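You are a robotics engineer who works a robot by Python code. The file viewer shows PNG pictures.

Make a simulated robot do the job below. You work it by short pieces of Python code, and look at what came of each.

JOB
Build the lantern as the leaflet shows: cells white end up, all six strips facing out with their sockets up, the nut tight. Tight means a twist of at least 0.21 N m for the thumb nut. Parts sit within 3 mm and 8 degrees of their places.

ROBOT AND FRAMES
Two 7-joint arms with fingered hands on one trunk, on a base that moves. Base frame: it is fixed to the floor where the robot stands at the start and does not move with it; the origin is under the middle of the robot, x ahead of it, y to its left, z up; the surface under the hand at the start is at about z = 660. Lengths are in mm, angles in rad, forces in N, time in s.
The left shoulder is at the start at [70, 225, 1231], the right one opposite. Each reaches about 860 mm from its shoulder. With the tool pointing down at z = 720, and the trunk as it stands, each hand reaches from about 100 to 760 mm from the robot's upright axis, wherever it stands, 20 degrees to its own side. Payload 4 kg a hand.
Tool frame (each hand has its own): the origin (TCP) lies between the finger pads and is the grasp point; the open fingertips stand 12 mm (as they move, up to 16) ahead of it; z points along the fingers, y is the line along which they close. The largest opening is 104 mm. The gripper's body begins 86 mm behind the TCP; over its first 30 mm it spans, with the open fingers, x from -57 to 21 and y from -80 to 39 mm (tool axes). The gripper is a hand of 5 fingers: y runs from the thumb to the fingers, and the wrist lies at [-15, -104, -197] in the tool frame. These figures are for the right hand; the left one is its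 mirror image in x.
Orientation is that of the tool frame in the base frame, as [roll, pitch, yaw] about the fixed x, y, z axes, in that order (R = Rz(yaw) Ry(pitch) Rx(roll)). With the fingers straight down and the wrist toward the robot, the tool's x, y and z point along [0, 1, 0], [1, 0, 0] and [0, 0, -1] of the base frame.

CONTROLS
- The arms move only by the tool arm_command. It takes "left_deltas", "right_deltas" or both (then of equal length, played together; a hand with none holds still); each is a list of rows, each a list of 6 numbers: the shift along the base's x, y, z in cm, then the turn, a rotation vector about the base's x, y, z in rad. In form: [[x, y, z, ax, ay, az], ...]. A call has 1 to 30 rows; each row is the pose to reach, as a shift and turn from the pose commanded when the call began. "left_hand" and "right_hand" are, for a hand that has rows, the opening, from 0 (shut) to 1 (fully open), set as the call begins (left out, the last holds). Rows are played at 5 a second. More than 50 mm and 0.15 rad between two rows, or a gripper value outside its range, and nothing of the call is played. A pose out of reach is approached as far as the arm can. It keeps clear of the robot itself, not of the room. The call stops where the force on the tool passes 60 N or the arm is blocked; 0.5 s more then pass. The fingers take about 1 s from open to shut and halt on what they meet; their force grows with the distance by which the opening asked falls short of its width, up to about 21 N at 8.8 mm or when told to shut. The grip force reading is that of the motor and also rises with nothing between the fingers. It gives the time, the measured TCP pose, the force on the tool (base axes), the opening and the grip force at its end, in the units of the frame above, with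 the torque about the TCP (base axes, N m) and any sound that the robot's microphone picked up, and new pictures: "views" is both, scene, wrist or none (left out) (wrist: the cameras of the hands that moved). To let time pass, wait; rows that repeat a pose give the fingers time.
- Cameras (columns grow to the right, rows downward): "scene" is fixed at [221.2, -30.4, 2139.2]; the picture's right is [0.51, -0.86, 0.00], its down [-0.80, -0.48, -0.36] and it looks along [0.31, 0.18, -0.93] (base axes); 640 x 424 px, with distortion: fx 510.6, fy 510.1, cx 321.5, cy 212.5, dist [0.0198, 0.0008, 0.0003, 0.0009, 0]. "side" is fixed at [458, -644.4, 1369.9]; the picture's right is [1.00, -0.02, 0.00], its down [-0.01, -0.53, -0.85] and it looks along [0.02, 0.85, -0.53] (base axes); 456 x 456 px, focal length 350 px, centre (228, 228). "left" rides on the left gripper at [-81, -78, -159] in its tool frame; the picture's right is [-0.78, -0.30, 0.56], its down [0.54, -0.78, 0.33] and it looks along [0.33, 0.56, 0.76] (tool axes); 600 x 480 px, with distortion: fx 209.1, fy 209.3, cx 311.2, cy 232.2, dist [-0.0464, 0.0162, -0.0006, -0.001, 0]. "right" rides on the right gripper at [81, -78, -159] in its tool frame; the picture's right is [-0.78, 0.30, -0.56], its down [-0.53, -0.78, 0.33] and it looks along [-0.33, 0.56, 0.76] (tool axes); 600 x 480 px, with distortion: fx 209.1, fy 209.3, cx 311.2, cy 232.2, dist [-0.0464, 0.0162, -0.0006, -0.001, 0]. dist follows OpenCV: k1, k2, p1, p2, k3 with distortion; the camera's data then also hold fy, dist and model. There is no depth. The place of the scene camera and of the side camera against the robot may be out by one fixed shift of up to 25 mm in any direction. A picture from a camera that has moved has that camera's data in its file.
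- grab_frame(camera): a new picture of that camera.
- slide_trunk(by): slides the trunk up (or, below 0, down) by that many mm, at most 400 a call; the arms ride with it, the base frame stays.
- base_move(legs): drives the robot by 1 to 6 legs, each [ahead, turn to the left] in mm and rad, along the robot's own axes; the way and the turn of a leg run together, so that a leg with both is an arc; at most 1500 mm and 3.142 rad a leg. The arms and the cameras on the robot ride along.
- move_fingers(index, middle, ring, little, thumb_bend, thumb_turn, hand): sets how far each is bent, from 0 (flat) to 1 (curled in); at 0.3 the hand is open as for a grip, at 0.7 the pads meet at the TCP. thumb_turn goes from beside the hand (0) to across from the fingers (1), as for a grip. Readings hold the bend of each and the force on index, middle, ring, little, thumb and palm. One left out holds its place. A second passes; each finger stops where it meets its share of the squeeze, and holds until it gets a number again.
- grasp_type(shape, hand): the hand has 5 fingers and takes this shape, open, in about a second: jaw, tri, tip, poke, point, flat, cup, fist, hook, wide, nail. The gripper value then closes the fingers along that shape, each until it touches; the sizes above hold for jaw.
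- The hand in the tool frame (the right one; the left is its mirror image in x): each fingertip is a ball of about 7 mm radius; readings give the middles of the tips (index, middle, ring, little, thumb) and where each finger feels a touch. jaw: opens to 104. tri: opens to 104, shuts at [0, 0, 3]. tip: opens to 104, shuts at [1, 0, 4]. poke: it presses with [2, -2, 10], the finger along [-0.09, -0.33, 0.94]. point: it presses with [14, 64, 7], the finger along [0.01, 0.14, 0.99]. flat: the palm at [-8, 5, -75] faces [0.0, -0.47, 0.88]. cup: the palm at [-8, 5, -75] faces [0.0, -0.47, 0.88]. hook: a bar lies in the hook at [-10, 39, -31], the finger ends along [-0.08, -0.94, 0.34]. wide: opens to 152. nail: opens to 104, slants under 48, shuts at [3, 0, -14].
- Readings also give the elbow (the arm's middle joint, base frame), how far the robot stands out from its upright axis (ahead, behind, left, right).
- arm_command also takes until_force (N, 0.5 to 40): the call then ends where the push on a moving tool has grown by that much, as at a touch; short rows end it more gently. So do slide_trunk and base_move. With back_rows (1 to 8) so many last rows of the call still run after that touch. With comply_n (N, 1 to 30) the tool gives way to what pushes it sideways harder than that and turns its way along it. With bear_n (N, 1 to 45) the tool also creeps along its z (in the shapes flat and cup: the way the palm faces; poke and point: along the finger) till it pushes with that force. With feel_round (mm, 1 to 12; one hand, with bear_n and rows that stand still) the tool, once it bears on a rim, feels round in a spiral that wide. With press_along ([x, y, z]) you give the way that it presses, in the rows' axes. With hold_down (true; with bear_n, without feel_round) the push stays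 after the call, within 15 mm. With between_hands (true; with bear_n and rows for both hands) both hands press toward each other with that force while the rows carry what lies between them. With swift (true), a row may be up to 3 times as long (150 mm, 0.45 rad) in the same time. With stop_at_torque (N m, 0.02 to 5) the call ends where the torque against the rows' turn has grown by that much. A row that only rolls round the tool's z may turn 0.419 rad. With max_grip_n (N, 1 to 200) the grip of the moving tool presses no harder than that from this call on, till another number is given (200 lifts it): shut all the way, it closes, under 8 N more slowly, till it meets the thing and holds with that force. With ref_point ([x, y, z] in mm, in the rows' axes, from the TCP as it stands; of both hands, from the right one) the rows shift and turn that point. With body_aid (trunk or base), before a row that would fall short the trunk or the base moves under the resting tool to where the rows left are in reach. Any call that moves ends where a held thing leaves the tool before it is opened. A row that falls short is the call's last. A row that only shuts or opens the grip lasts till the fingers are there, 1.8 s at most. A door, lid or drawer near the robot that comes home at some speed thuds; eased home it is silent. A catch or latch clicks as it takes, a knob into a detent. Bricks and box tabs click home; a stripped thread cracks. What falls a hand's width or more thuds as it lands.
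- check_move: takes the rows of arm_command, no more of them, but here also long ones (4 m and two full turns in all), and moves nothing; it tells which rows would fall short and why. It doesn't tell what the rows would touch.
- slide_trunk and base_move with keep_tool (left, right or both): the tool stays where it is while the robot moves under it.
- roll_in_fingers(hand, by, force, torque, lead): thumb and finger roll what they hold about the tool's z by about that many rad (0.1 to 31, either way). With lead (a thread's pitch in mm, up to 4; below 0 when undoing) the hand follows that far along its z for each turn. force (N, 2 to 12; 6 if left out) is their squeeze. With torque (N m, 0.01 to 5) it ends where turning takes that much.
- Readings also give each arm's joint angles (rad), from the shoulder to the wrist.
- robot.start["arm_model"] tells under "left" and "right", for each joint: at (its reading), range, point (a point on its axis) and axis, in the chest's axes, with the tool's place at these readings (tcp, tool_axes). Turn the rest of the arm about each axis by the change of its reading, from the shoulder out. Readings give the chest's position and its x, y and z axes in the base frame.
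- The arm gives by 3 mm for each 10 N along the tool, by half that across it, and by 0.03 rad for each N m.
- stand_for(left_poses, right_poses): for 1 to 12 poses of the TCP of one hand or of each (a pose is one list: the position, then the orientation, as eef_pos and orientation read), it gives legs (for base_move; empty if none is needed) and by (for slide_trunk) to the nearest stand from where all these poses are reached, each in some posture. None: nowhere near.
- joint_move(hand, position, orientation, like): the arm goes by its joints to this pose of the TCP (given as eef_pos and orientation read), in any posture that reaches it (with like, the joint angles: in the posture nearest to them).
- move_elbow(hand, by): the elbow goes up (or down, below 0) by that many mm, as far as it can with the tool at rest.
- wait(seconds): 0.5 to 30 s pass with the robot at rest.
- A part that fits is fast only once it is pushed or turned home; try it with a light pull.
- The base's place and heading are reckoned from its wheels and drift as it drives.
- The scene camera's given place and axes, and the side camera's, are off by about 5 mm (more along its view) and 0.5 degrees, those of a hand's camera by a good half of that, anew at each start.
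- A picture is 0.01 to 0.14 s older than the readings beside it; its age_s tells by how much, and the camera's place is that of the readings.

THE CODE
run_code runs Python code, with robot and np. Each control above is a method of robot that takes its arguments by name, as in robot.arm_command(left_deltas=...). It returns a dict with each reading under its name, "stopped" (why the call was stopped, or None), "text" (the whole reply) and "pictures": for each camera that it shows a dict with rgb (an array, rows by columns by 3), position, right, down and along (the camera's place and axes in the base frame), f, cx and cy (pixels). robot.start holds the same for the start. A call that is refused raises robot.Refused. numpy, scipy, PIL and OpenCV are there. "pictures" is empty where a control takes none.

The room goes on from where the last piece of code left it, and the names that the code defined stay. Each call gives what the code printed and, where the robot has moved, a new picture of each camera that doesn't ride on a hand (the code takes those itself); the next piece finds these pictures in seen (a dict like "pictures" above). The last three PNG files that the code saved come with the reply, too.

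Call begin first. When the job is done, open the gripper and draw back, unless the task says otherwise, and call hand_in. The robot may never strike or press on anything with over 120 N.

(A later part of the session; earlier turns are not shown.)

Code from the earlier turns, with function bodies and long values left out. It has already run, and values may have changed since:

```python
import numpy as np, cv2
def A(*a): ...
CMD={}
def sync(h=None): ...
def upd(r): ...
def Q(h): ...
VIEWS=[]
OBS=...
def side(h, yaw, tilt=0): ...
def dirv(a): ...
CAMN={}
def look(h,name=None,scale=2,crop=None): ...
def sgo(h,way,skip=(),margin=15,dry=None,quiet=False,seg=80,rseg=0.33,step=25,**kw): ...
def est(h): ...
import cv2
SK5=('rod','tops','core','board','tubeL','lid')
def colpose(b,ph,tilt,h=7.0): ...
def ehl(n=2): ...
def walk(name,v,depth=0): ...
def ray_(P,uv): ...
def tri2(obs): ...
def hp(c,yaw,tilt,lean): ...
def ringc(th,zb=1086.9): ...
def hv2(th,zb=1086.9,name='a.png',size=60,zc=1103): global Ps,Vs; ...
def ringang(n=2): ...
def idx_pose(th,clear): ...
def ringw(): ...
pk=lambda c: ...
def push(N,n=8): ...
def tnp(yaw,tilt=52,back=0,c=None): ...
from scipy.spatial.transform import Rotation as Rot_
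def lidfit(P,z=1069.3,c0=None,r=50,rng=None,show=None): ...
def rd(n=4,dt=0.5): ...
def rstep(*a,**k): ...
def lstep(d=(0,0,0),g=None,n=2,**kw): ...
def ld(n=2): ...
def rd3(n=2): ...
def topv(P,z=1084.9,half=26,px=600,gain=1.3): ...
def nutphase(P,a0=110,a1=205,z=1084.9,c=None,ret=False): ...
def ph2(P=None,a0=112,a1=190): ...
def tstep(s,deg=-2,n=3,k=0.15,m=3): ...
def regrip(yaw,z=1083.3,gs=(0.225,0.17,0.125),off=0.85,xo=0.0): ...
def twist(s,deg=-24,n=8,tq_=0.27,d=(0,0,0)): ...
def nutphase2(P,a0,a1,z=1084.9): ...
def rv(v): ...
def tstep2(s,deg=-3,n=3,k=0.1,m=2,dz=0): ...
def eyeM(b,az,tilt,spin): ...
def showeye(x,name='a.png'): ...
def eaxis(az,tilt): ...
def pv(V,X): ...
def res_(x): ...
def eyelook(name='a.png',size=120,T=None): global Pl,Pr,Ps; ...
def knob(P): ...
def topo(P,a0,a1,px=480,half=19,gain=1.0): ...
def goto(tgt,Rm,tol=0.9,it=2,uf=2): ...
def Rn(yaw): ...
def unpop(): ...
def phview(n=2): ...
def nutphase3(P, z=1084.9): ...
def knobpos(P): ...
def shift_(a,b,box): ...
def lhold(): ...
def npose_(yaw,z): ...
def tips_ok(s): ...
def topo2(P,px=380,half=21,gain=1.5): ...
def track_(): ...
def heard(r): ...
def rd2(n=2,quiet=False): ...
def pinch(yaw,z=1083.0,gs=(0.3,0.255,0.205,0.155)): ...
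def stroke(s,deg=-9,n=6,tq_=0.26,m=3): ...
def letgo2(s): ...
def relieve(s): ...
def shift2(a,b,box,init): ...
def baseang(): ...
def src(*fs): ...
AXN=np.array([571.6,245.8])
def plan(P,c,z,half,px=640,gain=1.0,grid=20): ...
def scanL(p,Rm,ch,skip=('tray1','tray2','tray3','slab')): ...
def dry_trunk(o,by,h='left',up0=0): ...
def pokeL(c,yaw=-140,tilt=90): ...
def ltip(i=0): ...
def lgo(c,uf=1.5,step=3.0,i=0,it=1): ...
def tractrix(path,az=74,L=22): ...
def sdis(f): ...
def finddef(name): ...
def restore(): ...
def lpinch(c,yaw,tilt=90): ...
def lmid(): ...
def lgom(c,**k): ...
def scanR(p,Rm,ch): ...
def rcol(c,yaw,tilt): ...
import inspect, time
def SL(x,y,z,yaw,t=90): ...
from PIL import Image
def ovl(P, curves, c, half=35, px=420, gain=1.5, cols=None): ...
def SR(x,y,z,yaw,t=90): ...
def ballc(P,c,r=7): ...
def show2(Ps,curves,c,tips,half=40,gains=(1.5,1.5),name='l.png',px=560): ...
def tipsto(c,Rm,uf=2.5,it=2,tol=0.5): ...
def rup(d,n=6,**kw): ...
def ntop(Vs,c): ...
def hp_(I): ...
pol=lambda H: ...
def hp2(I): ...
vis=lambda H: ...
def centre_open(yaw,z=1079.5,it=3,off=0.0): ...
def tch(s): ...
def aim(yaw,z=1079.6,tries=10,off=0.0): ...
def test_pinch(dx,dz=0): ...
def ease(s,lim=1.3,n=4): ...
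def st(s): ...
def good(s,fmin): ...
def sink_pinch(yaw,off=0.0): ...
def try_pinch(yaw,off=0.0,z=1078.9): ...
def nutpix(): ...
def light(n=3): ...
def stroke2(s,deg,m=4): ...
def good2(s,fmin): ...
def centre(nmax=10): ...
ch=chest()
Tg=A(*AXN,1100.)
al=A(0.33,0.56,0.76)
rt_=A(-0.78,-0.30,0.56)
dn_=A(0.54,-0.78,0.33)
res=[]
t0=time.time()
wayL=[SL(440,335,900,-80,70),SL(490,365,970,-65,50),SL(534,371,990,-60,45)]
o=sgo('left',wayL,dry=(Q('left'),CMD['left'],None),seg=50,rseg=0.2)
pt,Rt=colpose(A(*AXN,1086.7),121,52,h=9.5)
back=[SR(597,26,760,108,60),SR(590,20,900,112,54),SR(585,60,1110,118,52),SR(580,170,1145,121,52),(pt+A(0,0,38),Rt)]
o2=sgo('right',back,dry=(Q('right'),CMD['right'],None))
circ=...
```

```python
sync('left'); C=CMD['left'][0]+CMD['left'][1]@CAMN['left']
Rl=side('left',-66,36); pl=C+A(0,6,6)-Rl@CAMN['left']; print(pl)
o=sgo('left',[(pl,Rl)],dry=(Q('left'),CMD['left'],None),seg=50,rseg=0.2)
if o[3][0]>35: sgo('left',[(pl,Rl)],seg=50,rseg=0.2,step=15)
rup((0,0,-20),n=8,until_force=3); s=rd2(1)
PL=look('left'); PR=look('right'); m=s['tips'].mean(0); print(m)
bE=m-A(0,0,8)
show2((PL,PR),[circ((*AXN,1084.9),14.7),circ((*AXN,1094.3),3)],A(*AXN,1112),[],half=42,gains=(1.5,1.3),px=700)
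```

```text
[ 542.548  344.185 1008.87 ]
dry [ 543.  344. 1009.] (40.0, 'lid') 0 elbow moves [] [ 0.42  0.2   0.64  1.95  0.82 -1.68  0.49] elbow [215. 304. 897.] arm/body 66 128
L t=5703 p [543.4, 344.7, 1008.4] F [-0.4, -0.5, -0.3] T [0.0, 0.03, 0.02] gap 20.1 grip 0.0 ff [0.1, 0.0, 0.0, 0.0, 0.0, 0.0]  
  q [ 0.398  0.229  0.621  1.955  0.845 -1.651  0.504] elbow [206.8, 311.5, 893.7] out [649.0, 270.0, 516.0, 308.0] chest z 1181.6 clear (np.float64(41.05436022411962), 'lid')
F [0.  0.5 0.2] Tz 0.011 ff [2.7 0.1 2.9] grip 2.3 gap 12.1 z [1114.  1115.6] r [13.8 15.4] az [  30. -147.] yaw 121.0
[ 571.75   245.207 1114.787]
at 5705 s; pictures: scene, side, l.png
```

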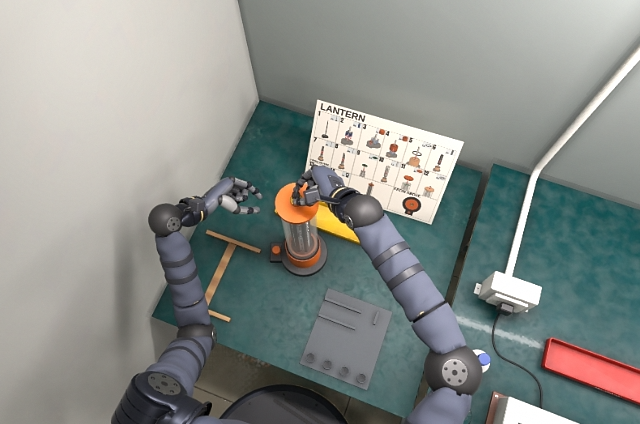

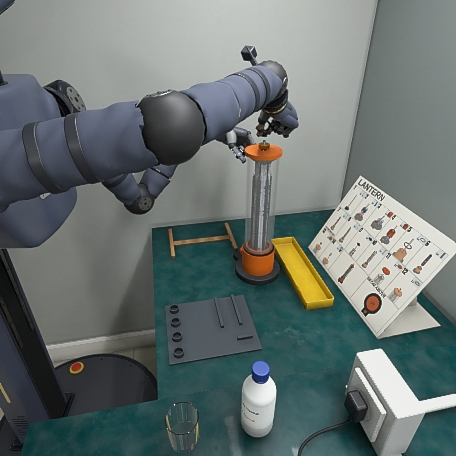

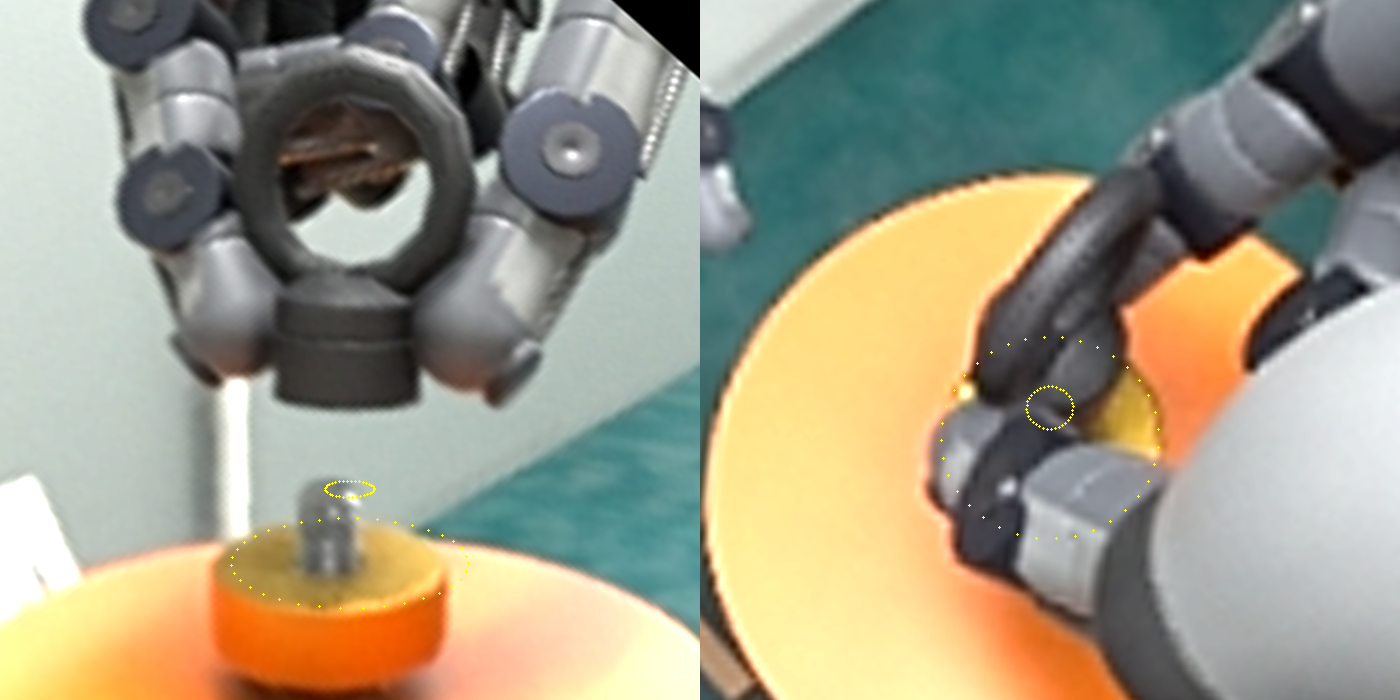

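```python
def shiftP(P,d):
    Q_=dict(P); Q_['position']=np.array(P['position'])+A(d); return Q_
def vaxes(P,c):
    d=A(c)-P['position']; d/=np.linalg.norm(d); rt=np.cross(d,[0,0,1.]); rt/=np.linalg.norm(rt); return d,rt,np.cross(d,rt)
d_,rt_l,dn_l=vaxes(PL,A(*AXN,1090)); LSH=rt_l*2.45+dn_l*0.1
PLs=shiftP(PL,LSH)
def eyeP(mid,leanF,leanS,plane,h=7.0):
    # leanF toward +dir(121), leanS toward az 31
    v=np.tan(np.radians(leanF))*dirv(121)+np.tan(np.radians(leanS))*dirv(31); az=np.degrees(np.arctan2(v[1],v[0])); t=np.degrees(np.arctan(np.hypot(v[0],v[1])))
    b=A(mid)-eaxis(az,t)*h; return eyeM(b,az,t,plane-az),b
mid=A(*AXN,1113.3)+rt_l*2.0
rowsI=[]
for P_,g in ((PLs,1.6),(PR,1.5)):
    rowsI.append(np.hstack([ovl(P_,eyeP(mid,lf,-1,25)[0]+[circ((*AXN,1084.9),14.7)],A(*AXN,1114),half=38,px=480,gain=g) for lf in (-10,-3,4)]))
Image.fromarray(np.vstack(rowsI)).save('l.png')
```

```text
at 5705 s; pictures: l.png
```

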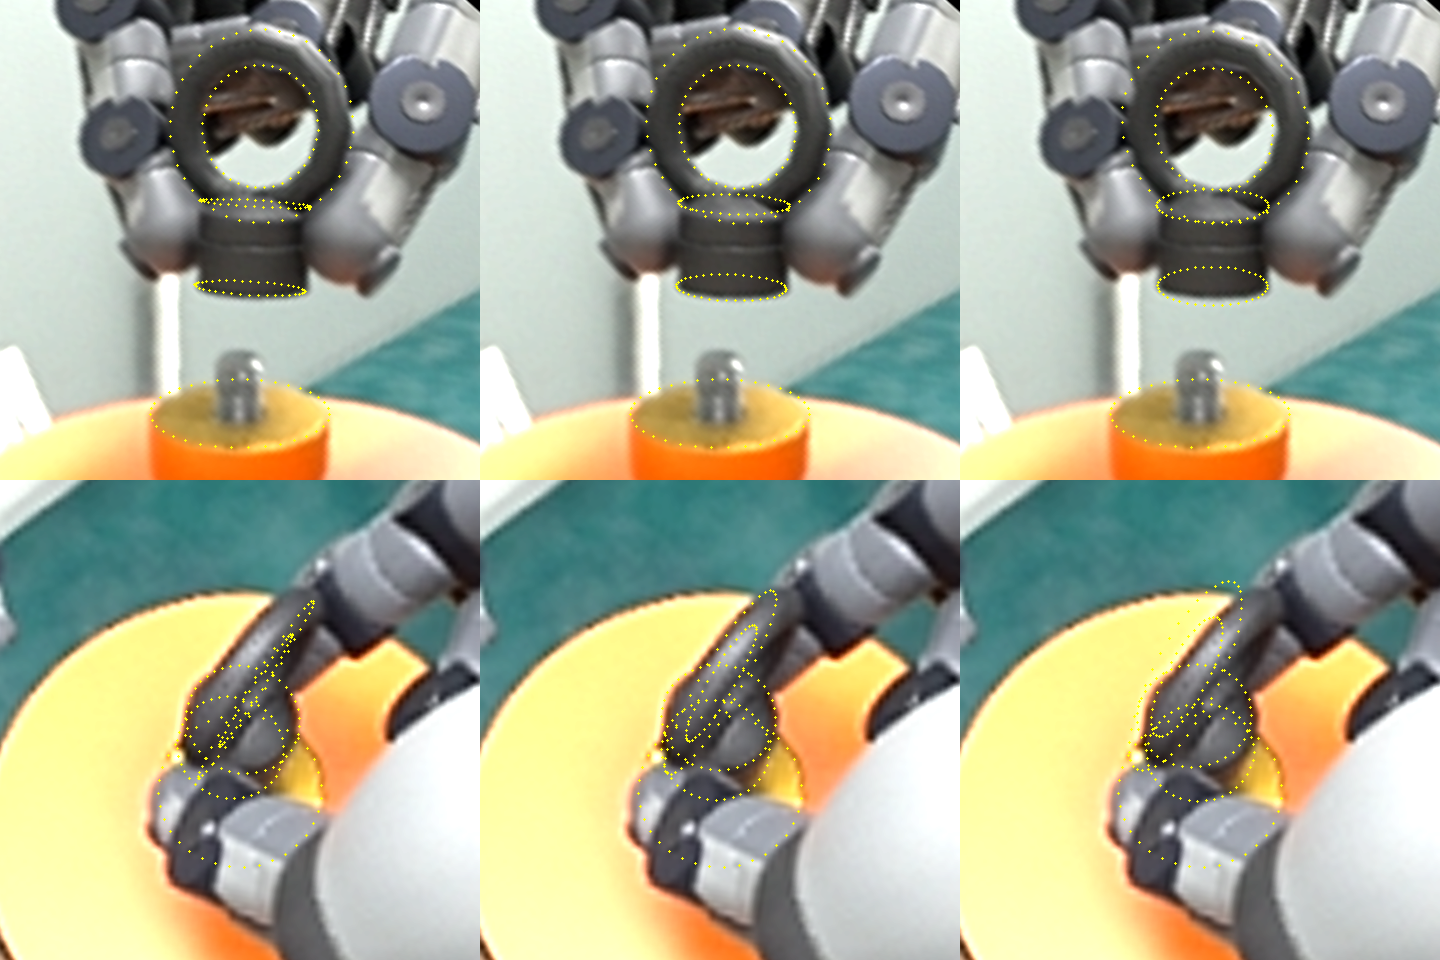

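```python
v=np.tan(np.radians(-5))*dirv(121)+np.tan(np.radians(-1.5))*dirv(31)+A(0,0,1); a_=v/np.linalg.norm(v)
bnow=mid-7*a_; s=rd2(1)
Rrot=Rot_.from_rotvec([0,0,np.radians(8)])*Rot_.from_rotvec(np.cross(a_,[0,0,1.]))
w=Rrot.as_rotvec(); d=A(*AXN,1098.5)-bnow; ref=bnow-est('right')[0]; print(d,w,ref)
n=7; rows=[[*map(float,d/10*min(1,(i+1)/(n-1))),*map(float,w*min(1,(i+1)/(n-1)))] for i in range(n)]
r=robot.arm_command(right_deltas=rows,ref_point=[float(x) for x in ref],until_force=3); upd(r); print(r['stopped'])
s=rd2(1); PL=look('left'); PR=look('right'); PLs=shiftP(PL,LSH)
cv_=eyeM(A(*AXN,1098.5),0,0,30)+[circ((*AXN,1084.9),14.7)]
Image.fromarray(np.vstack([np.hstack([ovl(P_,c_,A(*AXN,1108),half=34,px=520,gain=g) for c_ in ([],cv_)]) for P_,g in ((PLs,1.6),(PR,1.4))])).save('l.png')
```

```text
F [-0.3 -0.4  0.2] Tz -0.001 ff [2.8 0.  2.9] grip 2.3 gap 12.1 z [1114.  1115.6] r [13.8 15.4] az [  30. -147.] yaw 121.0
[ 1.594  0.775 -7.829] [-0.086 -0.029  0.14 ] [ -4.082   1.964 -10.176]
None
F [-0.1 -0.1  0. ] Tz -0.020 ff [2.8 0.  3. ] grip 2.5 gap 12.1 z [1106.4 1108.6] r [15.8 13.4] az [  39. -142.] yaw 128.0
at 5708 s; pictures: scene, side, l.png
```

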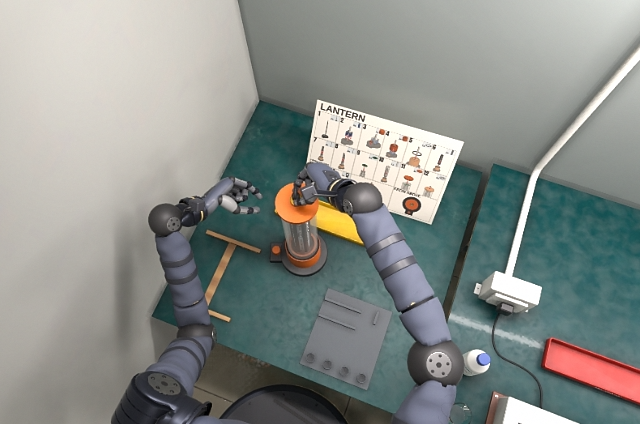

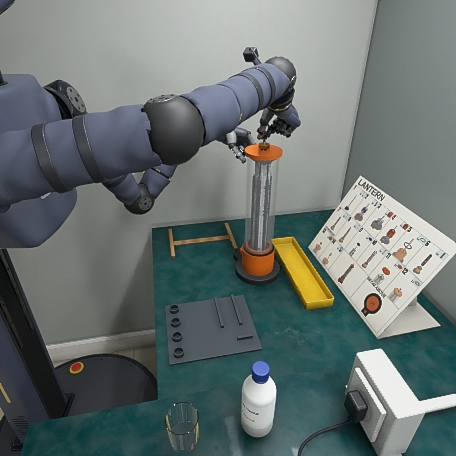

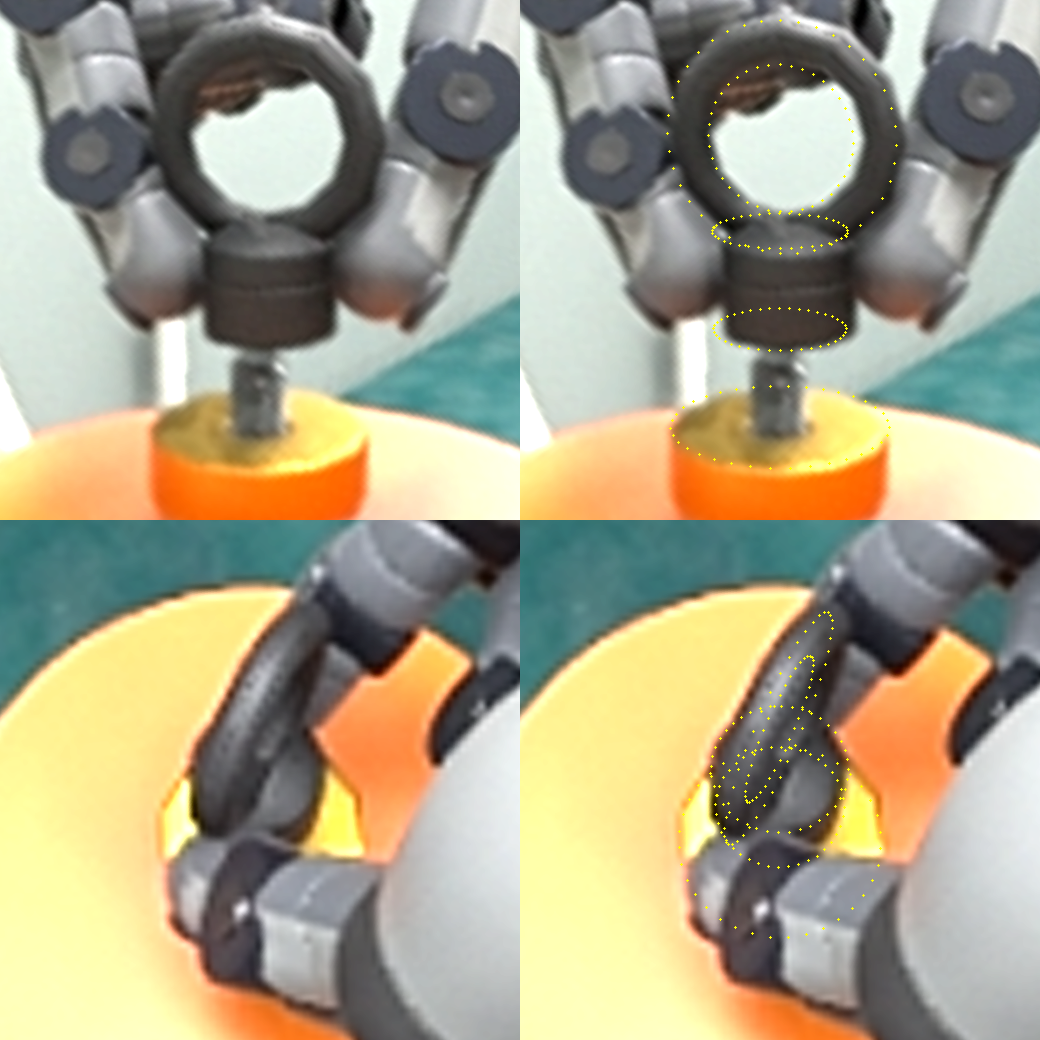

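```python
def eview(zb,plane=30,name='l.png',half=34):
    PL=look('left'); PR=look('right'); PLs=shiftP(PL,LSH)
    cv_=eyeM(A(*AXN,zb),0,0,plane)+[circ((*AXN,1084.9),14.7)]
    Image.fromarray(np.vstack([np.hstack([ovl(P_,c_,A(*AXN,1106),half=half,px=500,gain=g) for c_ in ([],cv_)]) for P_,g in ((PLs,1.6),(PR,1.4))])).save(name)
    return PLs,PR
rstep(dirv(35)*1.2+A(0,0,-1.5),n=3); s=rd2(1)
r=rup((0,0,-6),n=9,until_force=2.5); s=rd2(2); st(s)
PLs,PR=eview(1091)
```

```text
F [ 0.5 -0.2  0.4] Tz -0.002 ff [2.8 0.  2.9] grip 2.5 gap 12.1 z [1104.9 1107.1] r [17.6 11.6] az [  41. -144.] yaw 128.0
F [ 0.  -0.1 -0.2] Tz -0.020 ff [0.6 0.  0.6] grip 0.6 gap 7.6 z [1098.8 1099.4] r [14.3  9.9] az [  43. -140.] yaw 128.0
     ([1.2, 7.3, 3.0], [0.1, -10.2, 3.5]) [1.0, 10.3, 4.0] [0.0, -13.9, 3.4]
at 5713 s; pictures: scene, side, l.png
```

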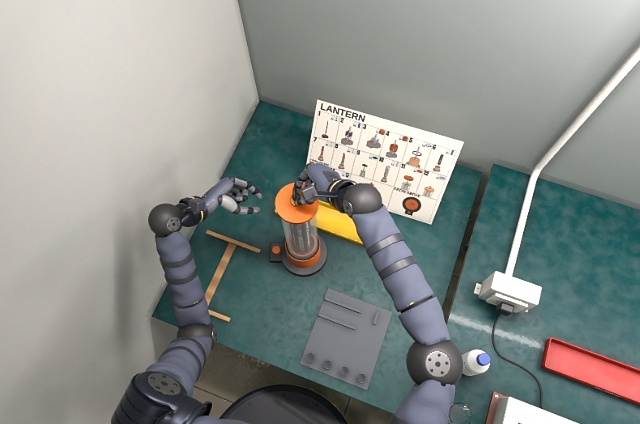

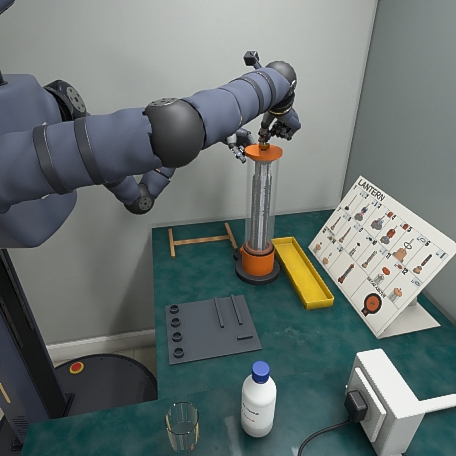

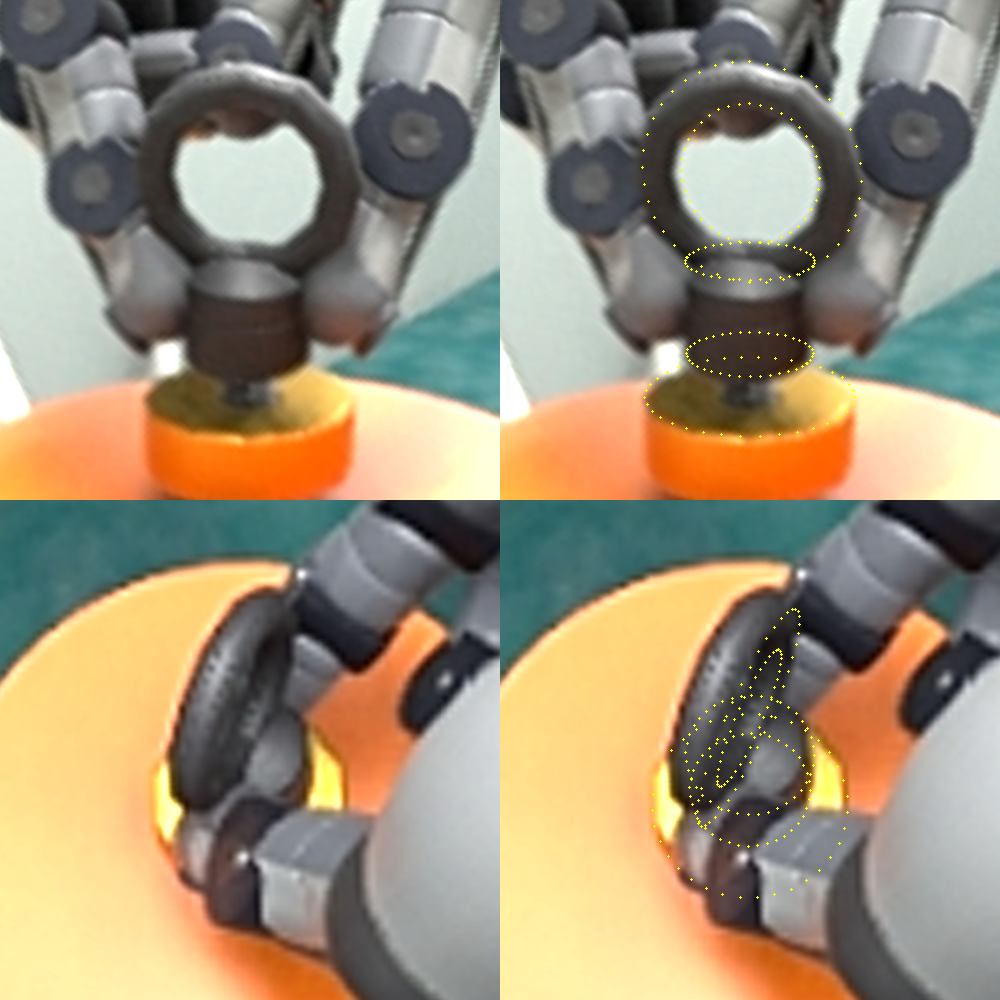

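```python
r=rup((0,0,-4.2),n=8,until_force=2.5); s=rd2(2); st(s)
PLs,PR=eview(1086.7)
```

```text
F [-0.  -0.2  0. ] Tz -0.001 ff [0.4 0.  0.7] grip 0.5 gap 7.1 z [1095.4 1096. ] r [14.9  9.4] az [  39. -134.] yaw 128.0
     ([2.3, 9.1, 0.5], [-0.3, -10.1, 3.2]) [1.0, 10.3, 4.0] [0.0, -13.9, 3.4]
at 5715 s; pictures: scene, side, l.png
```

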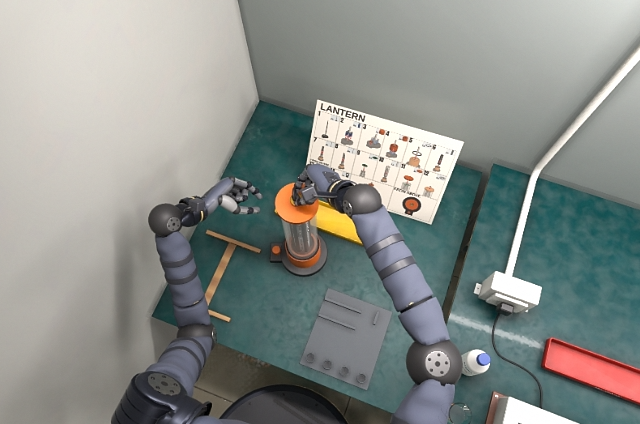

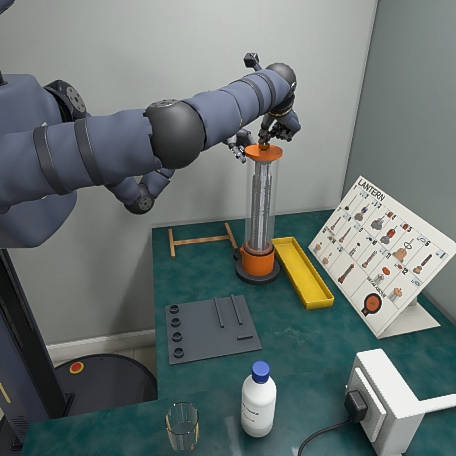

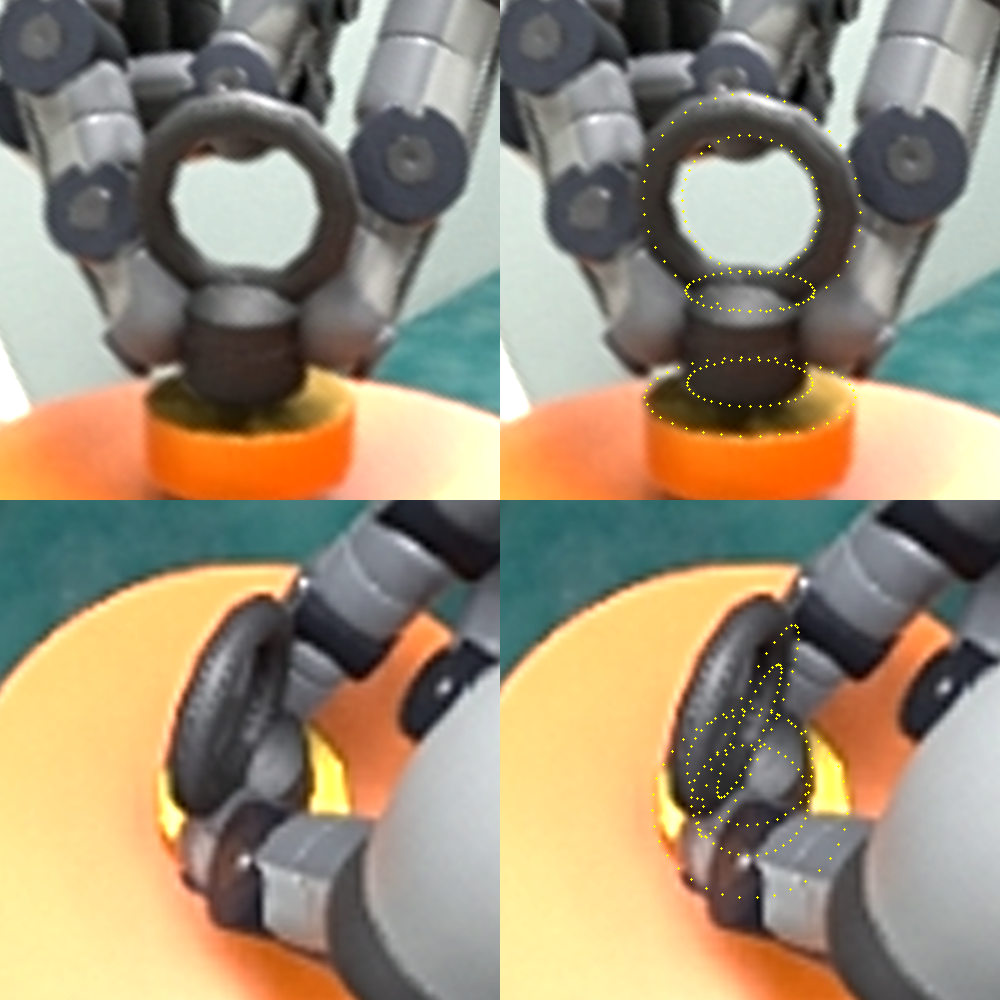

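```python
rstep(-dirv(125)*1.5+A(0,0,-0.6),n=4); s=rd2(1); st(s)
PLs,PR=eview(1086.7,name='l0.png')
r=rstep(g=0.2,n=5); s=rd2(1)
r=rstep(g=0.32,n=5); s=rd2(1)
r=rstep(g=0.46,n=5); s=rd2(1)
PLs,PR=eview(1086.7)
```

```text
F [-0.1  0.   0.4] Tz -0.010 ff [0.6 0.  0.6] grip 0.2 gap 7.0 z [1093.9 1094.5] r [13.7 10.7] az [  35. -130.] yaw 128.0
     ([0.9, 8.3, 3.1], [1.2, -10.0, 3.0]) [1.0, 10.3, 4.0] [0.0, -13.9, 3.4]
F [0.1 0.1 0.2] Tz 0.030 ff [0.  0.1 0. ] grip 0.0 gap 17.1 z [1093.3 1095.1] r [22.  14.4] az [  33. -132.] yaw 128.0
F [ 0.1 -0.2  0. ] Tz 0.009 ff [0. 0. 0.] grip 0.2 gap 28.9 z [1091.6 1094.8] r [26.6 21.9] az [  37. -135.] yaw 128.0
F [-0.3  0.1  0.4] Tz 0.020 ff [0.  0.  0.1] grip 0.0 gap 43.3 z [1091.5 1095.4] r [33.8 26.9] az [  37. -136.] yaw 128.0
at 5732 s; pictures: scene, side, l0.png, l.png
```

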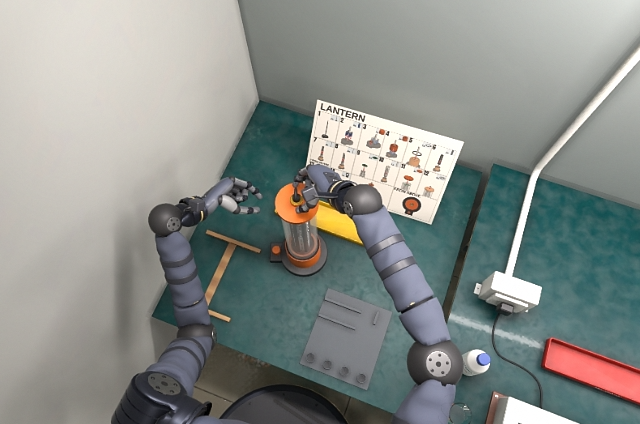

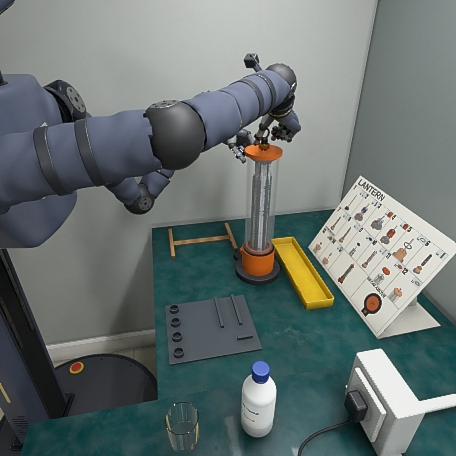

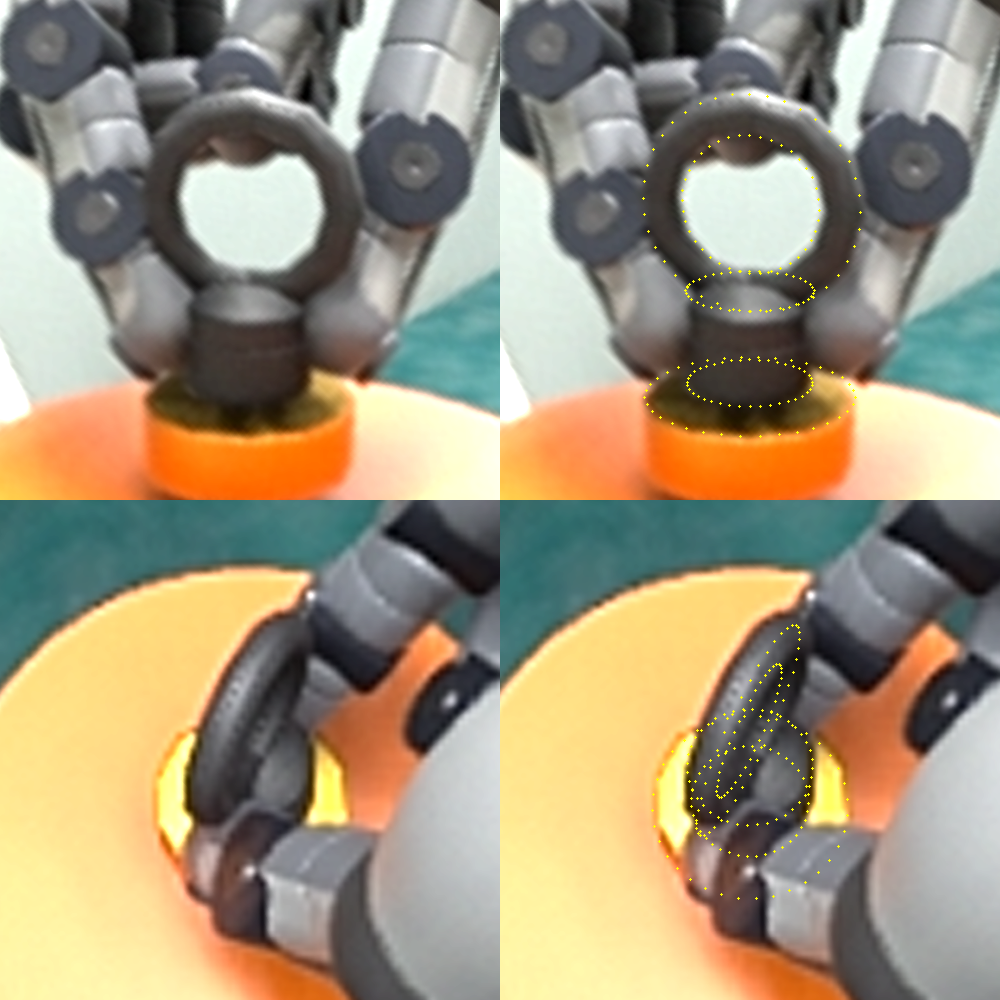

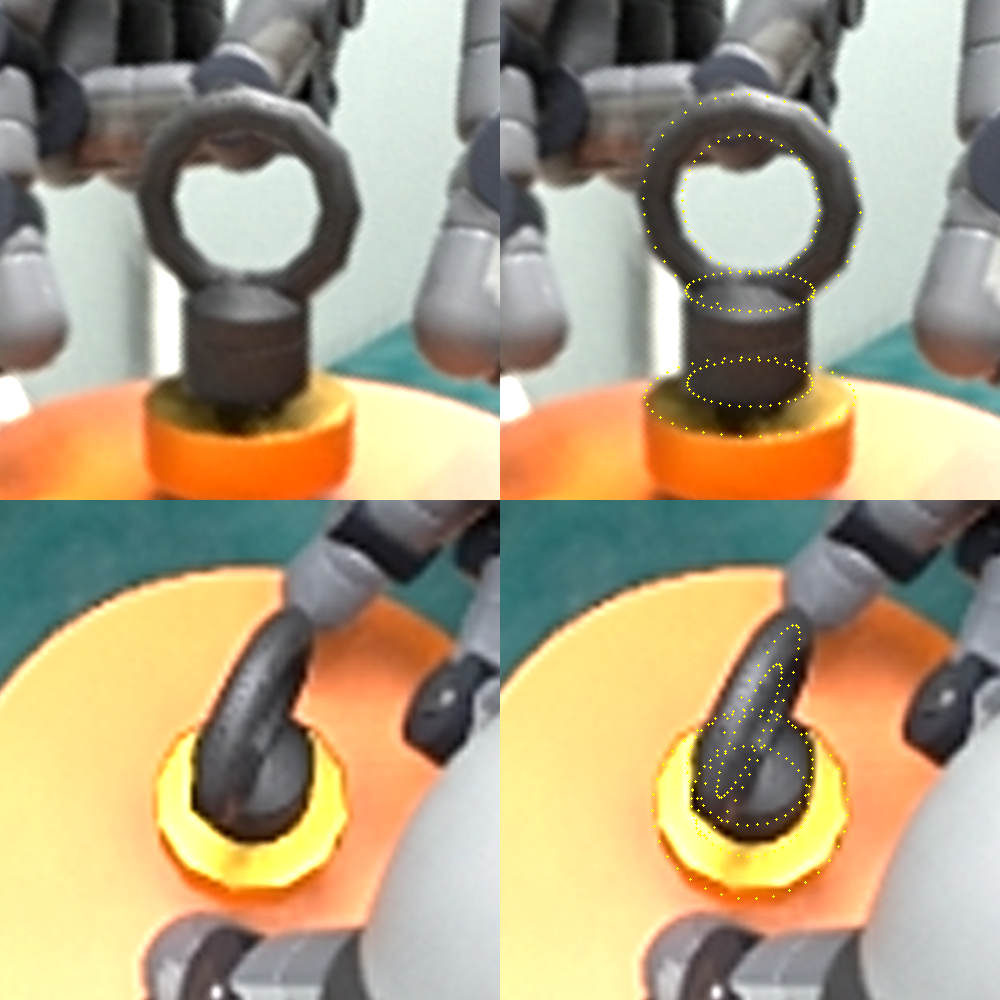

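```python
rup(-dirv(128)*22+A(0,0,10),n=7)
rup(-dirv(128)*15+A(0,0,45),n=7)
s=rd2(1); sync('right')
PLs,PR=eview(1086.7)
```

```text
F [ 0.3 -0.   0. ] Tz 0.039 ff [0.  0.1 0.1] grip 0.0 gap 43.3 z [1146.1 1149.5] r [51.2 50.2] az [-11. -87.] yaw 128.1
at 5736 s; pictures: scene, side, l.png
```

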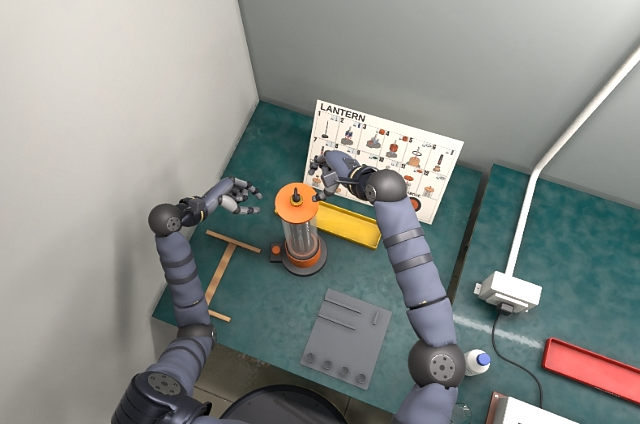

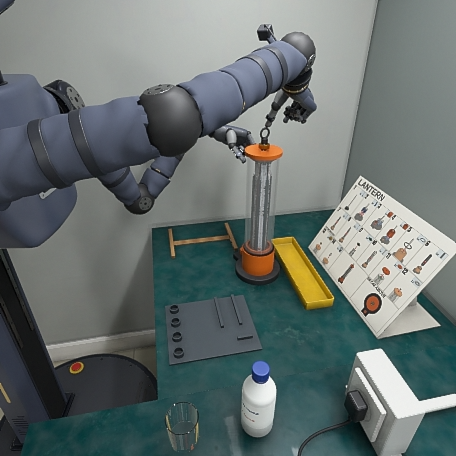

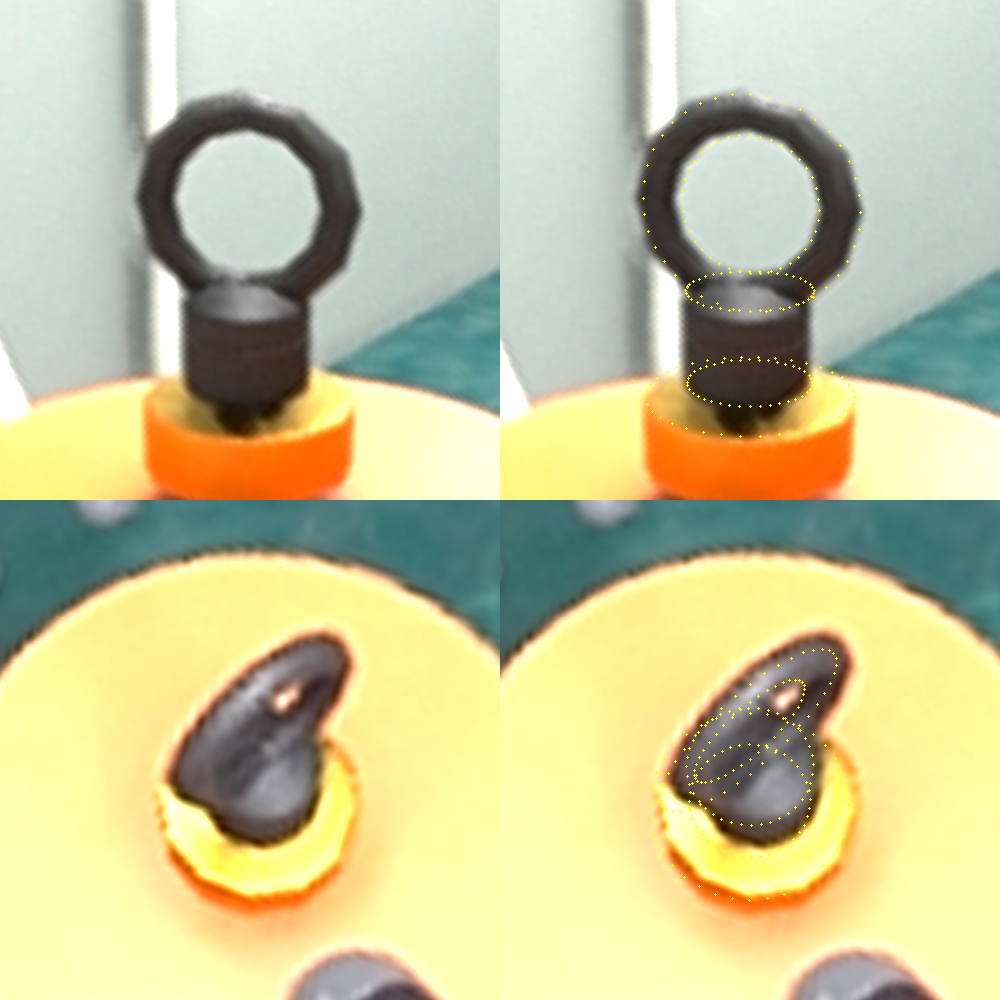

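```python
import os,glob
fs=sorted(glob.glob('*.png'),key=os.path.getmtime); print(os.getcwd(),len(fs)); print([(f,Image.open(f).size) for f in fs][:80])
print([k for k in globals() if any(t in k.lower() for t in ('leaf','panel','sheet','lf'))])
print({k:v for k,v in OBS.items()})
print([(V['id'],V['h']) for V in VIEWS[:25]])
```

```text
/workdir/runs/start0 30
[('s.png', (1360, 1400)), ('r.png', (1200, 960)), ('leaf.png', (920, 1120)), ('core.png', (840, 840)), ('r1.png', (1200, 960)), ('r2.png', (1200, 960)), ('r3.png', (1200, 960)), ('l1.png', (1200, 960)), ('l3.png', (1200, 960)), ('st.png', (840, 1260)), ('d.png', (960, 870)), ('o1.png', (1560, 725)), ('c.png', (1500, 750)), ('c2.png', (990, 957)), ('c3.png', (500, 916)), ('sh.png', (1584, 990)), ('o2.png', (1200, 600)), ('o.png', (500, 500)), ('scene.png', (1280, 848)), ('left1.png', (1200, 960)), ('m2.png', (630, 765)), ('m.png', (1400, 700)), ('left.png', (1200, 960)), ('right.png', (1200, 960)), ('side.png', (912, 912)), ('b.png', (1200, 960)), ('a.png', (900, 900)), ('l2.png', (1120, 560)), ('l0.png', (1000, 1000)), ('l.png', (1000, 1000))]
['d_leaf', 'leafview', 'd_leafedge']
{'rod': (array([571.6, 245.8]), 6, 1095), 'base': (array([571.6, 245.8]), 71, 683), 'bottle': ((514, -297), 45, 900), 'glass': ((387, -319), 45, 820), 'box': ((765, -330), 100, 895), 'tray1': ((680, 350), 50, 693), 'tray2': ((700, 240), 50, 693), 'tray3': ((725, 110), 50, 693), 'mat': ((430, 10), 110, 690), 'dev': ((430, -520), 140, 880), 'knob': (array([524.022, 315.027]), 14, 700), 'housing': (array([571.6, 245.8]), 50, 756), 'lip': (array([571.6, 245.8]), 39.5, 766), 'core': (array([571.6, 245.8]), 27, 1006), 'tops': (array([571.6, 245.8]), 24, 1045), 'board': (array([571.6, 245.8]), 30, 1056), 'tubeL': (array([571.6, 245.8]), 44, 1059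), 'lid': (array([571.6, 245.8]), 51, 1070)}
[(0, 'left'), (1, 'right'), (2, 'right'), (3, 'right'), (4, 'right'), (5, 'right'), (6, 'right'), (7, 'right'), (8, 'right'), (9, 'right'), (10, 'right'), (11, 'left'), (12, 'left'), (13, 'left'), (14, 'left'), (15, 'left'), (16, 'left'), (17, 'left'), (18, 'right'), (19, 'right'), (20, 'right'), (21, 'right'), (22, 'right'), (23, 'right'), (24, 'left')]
at 5736 s; pictures: none, as the robot has not moved
```

```python
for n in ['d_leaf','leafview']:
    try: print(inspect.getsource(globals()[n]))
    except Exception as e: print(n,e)
print([(V['id'],V['h'],np.round(V['position'])) for V in VIEWS[:21]])
Image.open('leaf.png').save('l.png')
```

```text
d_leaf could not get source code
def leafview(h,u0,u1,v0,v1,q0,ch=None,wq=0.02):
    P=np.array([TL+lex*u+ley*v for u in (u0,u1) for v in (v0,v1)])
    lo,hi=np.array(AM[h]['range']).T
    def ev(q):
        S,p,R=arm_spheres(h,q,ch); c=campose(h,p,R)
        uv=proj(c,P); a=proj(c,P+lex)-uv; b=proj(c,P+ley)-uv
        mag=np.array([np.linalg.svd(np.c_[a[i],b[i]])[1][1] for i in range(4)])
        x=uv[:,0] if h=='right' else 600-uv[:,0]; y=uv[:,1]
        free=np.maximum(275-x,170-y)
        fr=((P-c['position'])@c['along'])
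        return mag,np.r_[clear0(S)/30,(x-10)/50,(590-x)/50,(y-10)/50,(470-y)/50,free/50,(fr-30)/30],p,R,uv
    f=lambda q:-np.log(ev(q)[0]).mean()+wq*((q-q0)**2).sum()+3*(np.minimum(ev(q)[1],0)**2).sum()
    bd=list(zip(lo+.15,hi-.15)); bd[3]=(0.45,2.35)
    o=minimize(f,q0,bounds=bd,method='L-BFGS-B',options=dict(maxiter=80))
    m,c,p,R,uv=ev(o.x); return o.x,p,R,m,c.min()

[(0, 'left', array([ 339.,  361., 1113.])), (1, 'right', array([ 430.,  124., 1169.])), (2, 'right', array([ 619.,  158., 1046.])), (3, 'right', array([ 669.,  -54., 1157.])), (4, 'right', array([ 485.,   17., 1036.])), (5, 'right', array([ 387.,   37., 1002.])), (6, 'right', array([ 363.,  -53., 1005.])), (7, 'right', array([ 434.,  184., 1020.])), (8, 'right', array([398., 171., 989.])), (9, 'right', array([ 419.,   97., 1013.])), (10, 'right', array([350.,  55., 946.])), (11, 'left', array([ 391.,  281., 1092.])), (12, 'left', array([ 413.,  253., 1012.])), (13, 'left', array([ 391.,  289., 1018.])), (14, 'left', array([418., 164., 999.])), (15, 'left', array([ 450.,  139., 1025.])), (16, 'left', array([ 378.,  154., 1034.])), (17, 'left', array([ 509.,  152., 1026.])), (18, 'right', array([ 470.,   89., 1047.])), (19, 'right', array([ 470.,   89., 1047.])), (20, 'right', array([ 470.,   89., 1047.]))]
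at 5736 s; pictures: l.png
```

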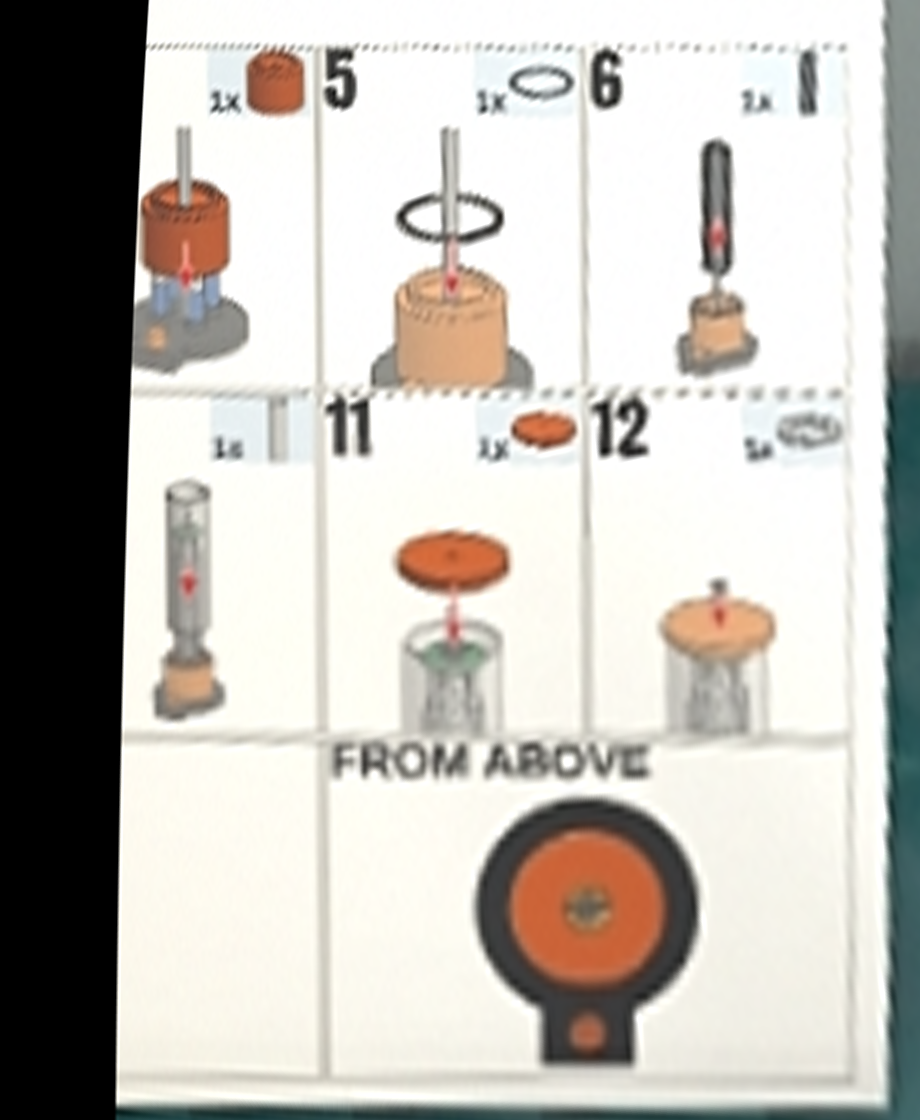

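```python
import linecache,re
keys=sorted([k for k in linecache.cache if re.fullmatch(r'code\d+',k)],key=lambda k:int(k[4:]))
print(len(keys),keys[:3],keys[-3:])
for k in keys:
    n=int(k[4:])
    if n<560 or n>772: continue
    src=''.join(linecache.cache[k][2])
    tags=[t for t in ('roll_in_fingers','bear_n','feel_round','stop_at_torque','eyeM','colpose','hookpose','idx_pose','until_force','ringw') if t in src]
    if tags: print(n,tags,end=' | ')
```

```text
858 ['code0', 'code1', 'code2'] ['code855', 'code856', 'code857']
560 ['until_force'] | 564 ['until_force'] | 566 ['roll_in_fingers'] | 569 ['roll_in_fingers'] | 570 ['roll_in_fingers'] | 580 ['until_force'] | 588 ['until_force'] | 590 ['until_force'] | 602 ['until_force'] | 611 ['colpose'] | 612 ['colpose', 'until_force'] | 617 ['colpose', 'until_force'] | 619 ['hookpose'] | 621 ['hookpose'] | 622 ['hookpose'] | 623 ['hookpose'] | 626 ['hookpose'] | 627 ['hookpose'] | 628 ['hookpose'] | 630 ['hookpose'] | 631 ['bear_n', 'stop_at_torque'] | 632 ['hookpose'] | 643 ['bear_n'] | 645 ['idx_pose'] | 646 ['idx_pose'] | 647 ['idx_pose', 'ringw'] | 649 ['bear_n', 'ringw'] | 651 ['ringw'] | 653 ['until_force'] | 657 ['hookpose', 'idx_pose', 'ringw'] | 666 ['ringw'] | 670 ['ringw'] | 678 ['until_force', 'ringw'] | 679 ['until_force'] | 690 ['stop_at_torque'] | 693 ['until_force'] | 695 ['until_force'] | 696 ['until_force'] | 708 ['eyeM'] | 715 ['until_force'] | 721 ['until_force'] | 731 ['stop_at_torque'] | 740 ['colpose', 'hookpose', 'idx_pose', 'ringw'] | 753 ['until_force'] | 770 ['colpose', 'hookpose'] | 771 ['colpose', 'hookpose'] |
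at 5736 s; pictures: none, as the robot has not moved
```

```python
PL=look('left'); PR=look('right')
im=plan(PL,(555,270),682,110,px=660,gain=1.5,grid=20)
k=660/220
for a in (116,122,128):
    e=AXN+dirv(a)[:2]*105; cv2.line(im,(int(330+(AXN[0]-555)*k),int(330-(AXN[1]-270)*k)),(int(330+(e[0]-555)*k),int(330-(e[1]-270)*k)),(255,255,0),1)
Image.fromarray(im).save('l0.png')
c,_,_=lidfit(PR,c0=AXN,rng=0.3); print(c)
def ringmid(b,plane):
    th=np.linspace(0,2*np.pi,48,endpoint=False)[:,None]; return A(b)+A(0,0,25.6)+12.4*(np.cos(th)*A(0,0,1)+np.sin(th)*dirv(plane))
Image.fromarray(np.hstack([ovl(PR,[ringmid((*c,1086.9),pl)],A(*c,1106),half=24,px=460,gain=1.5) for pl in (22,30,38)])).save('l.png')
```

```text
[573.585 246.069]
at 5736 s; pictures: l0.png, l.png
```

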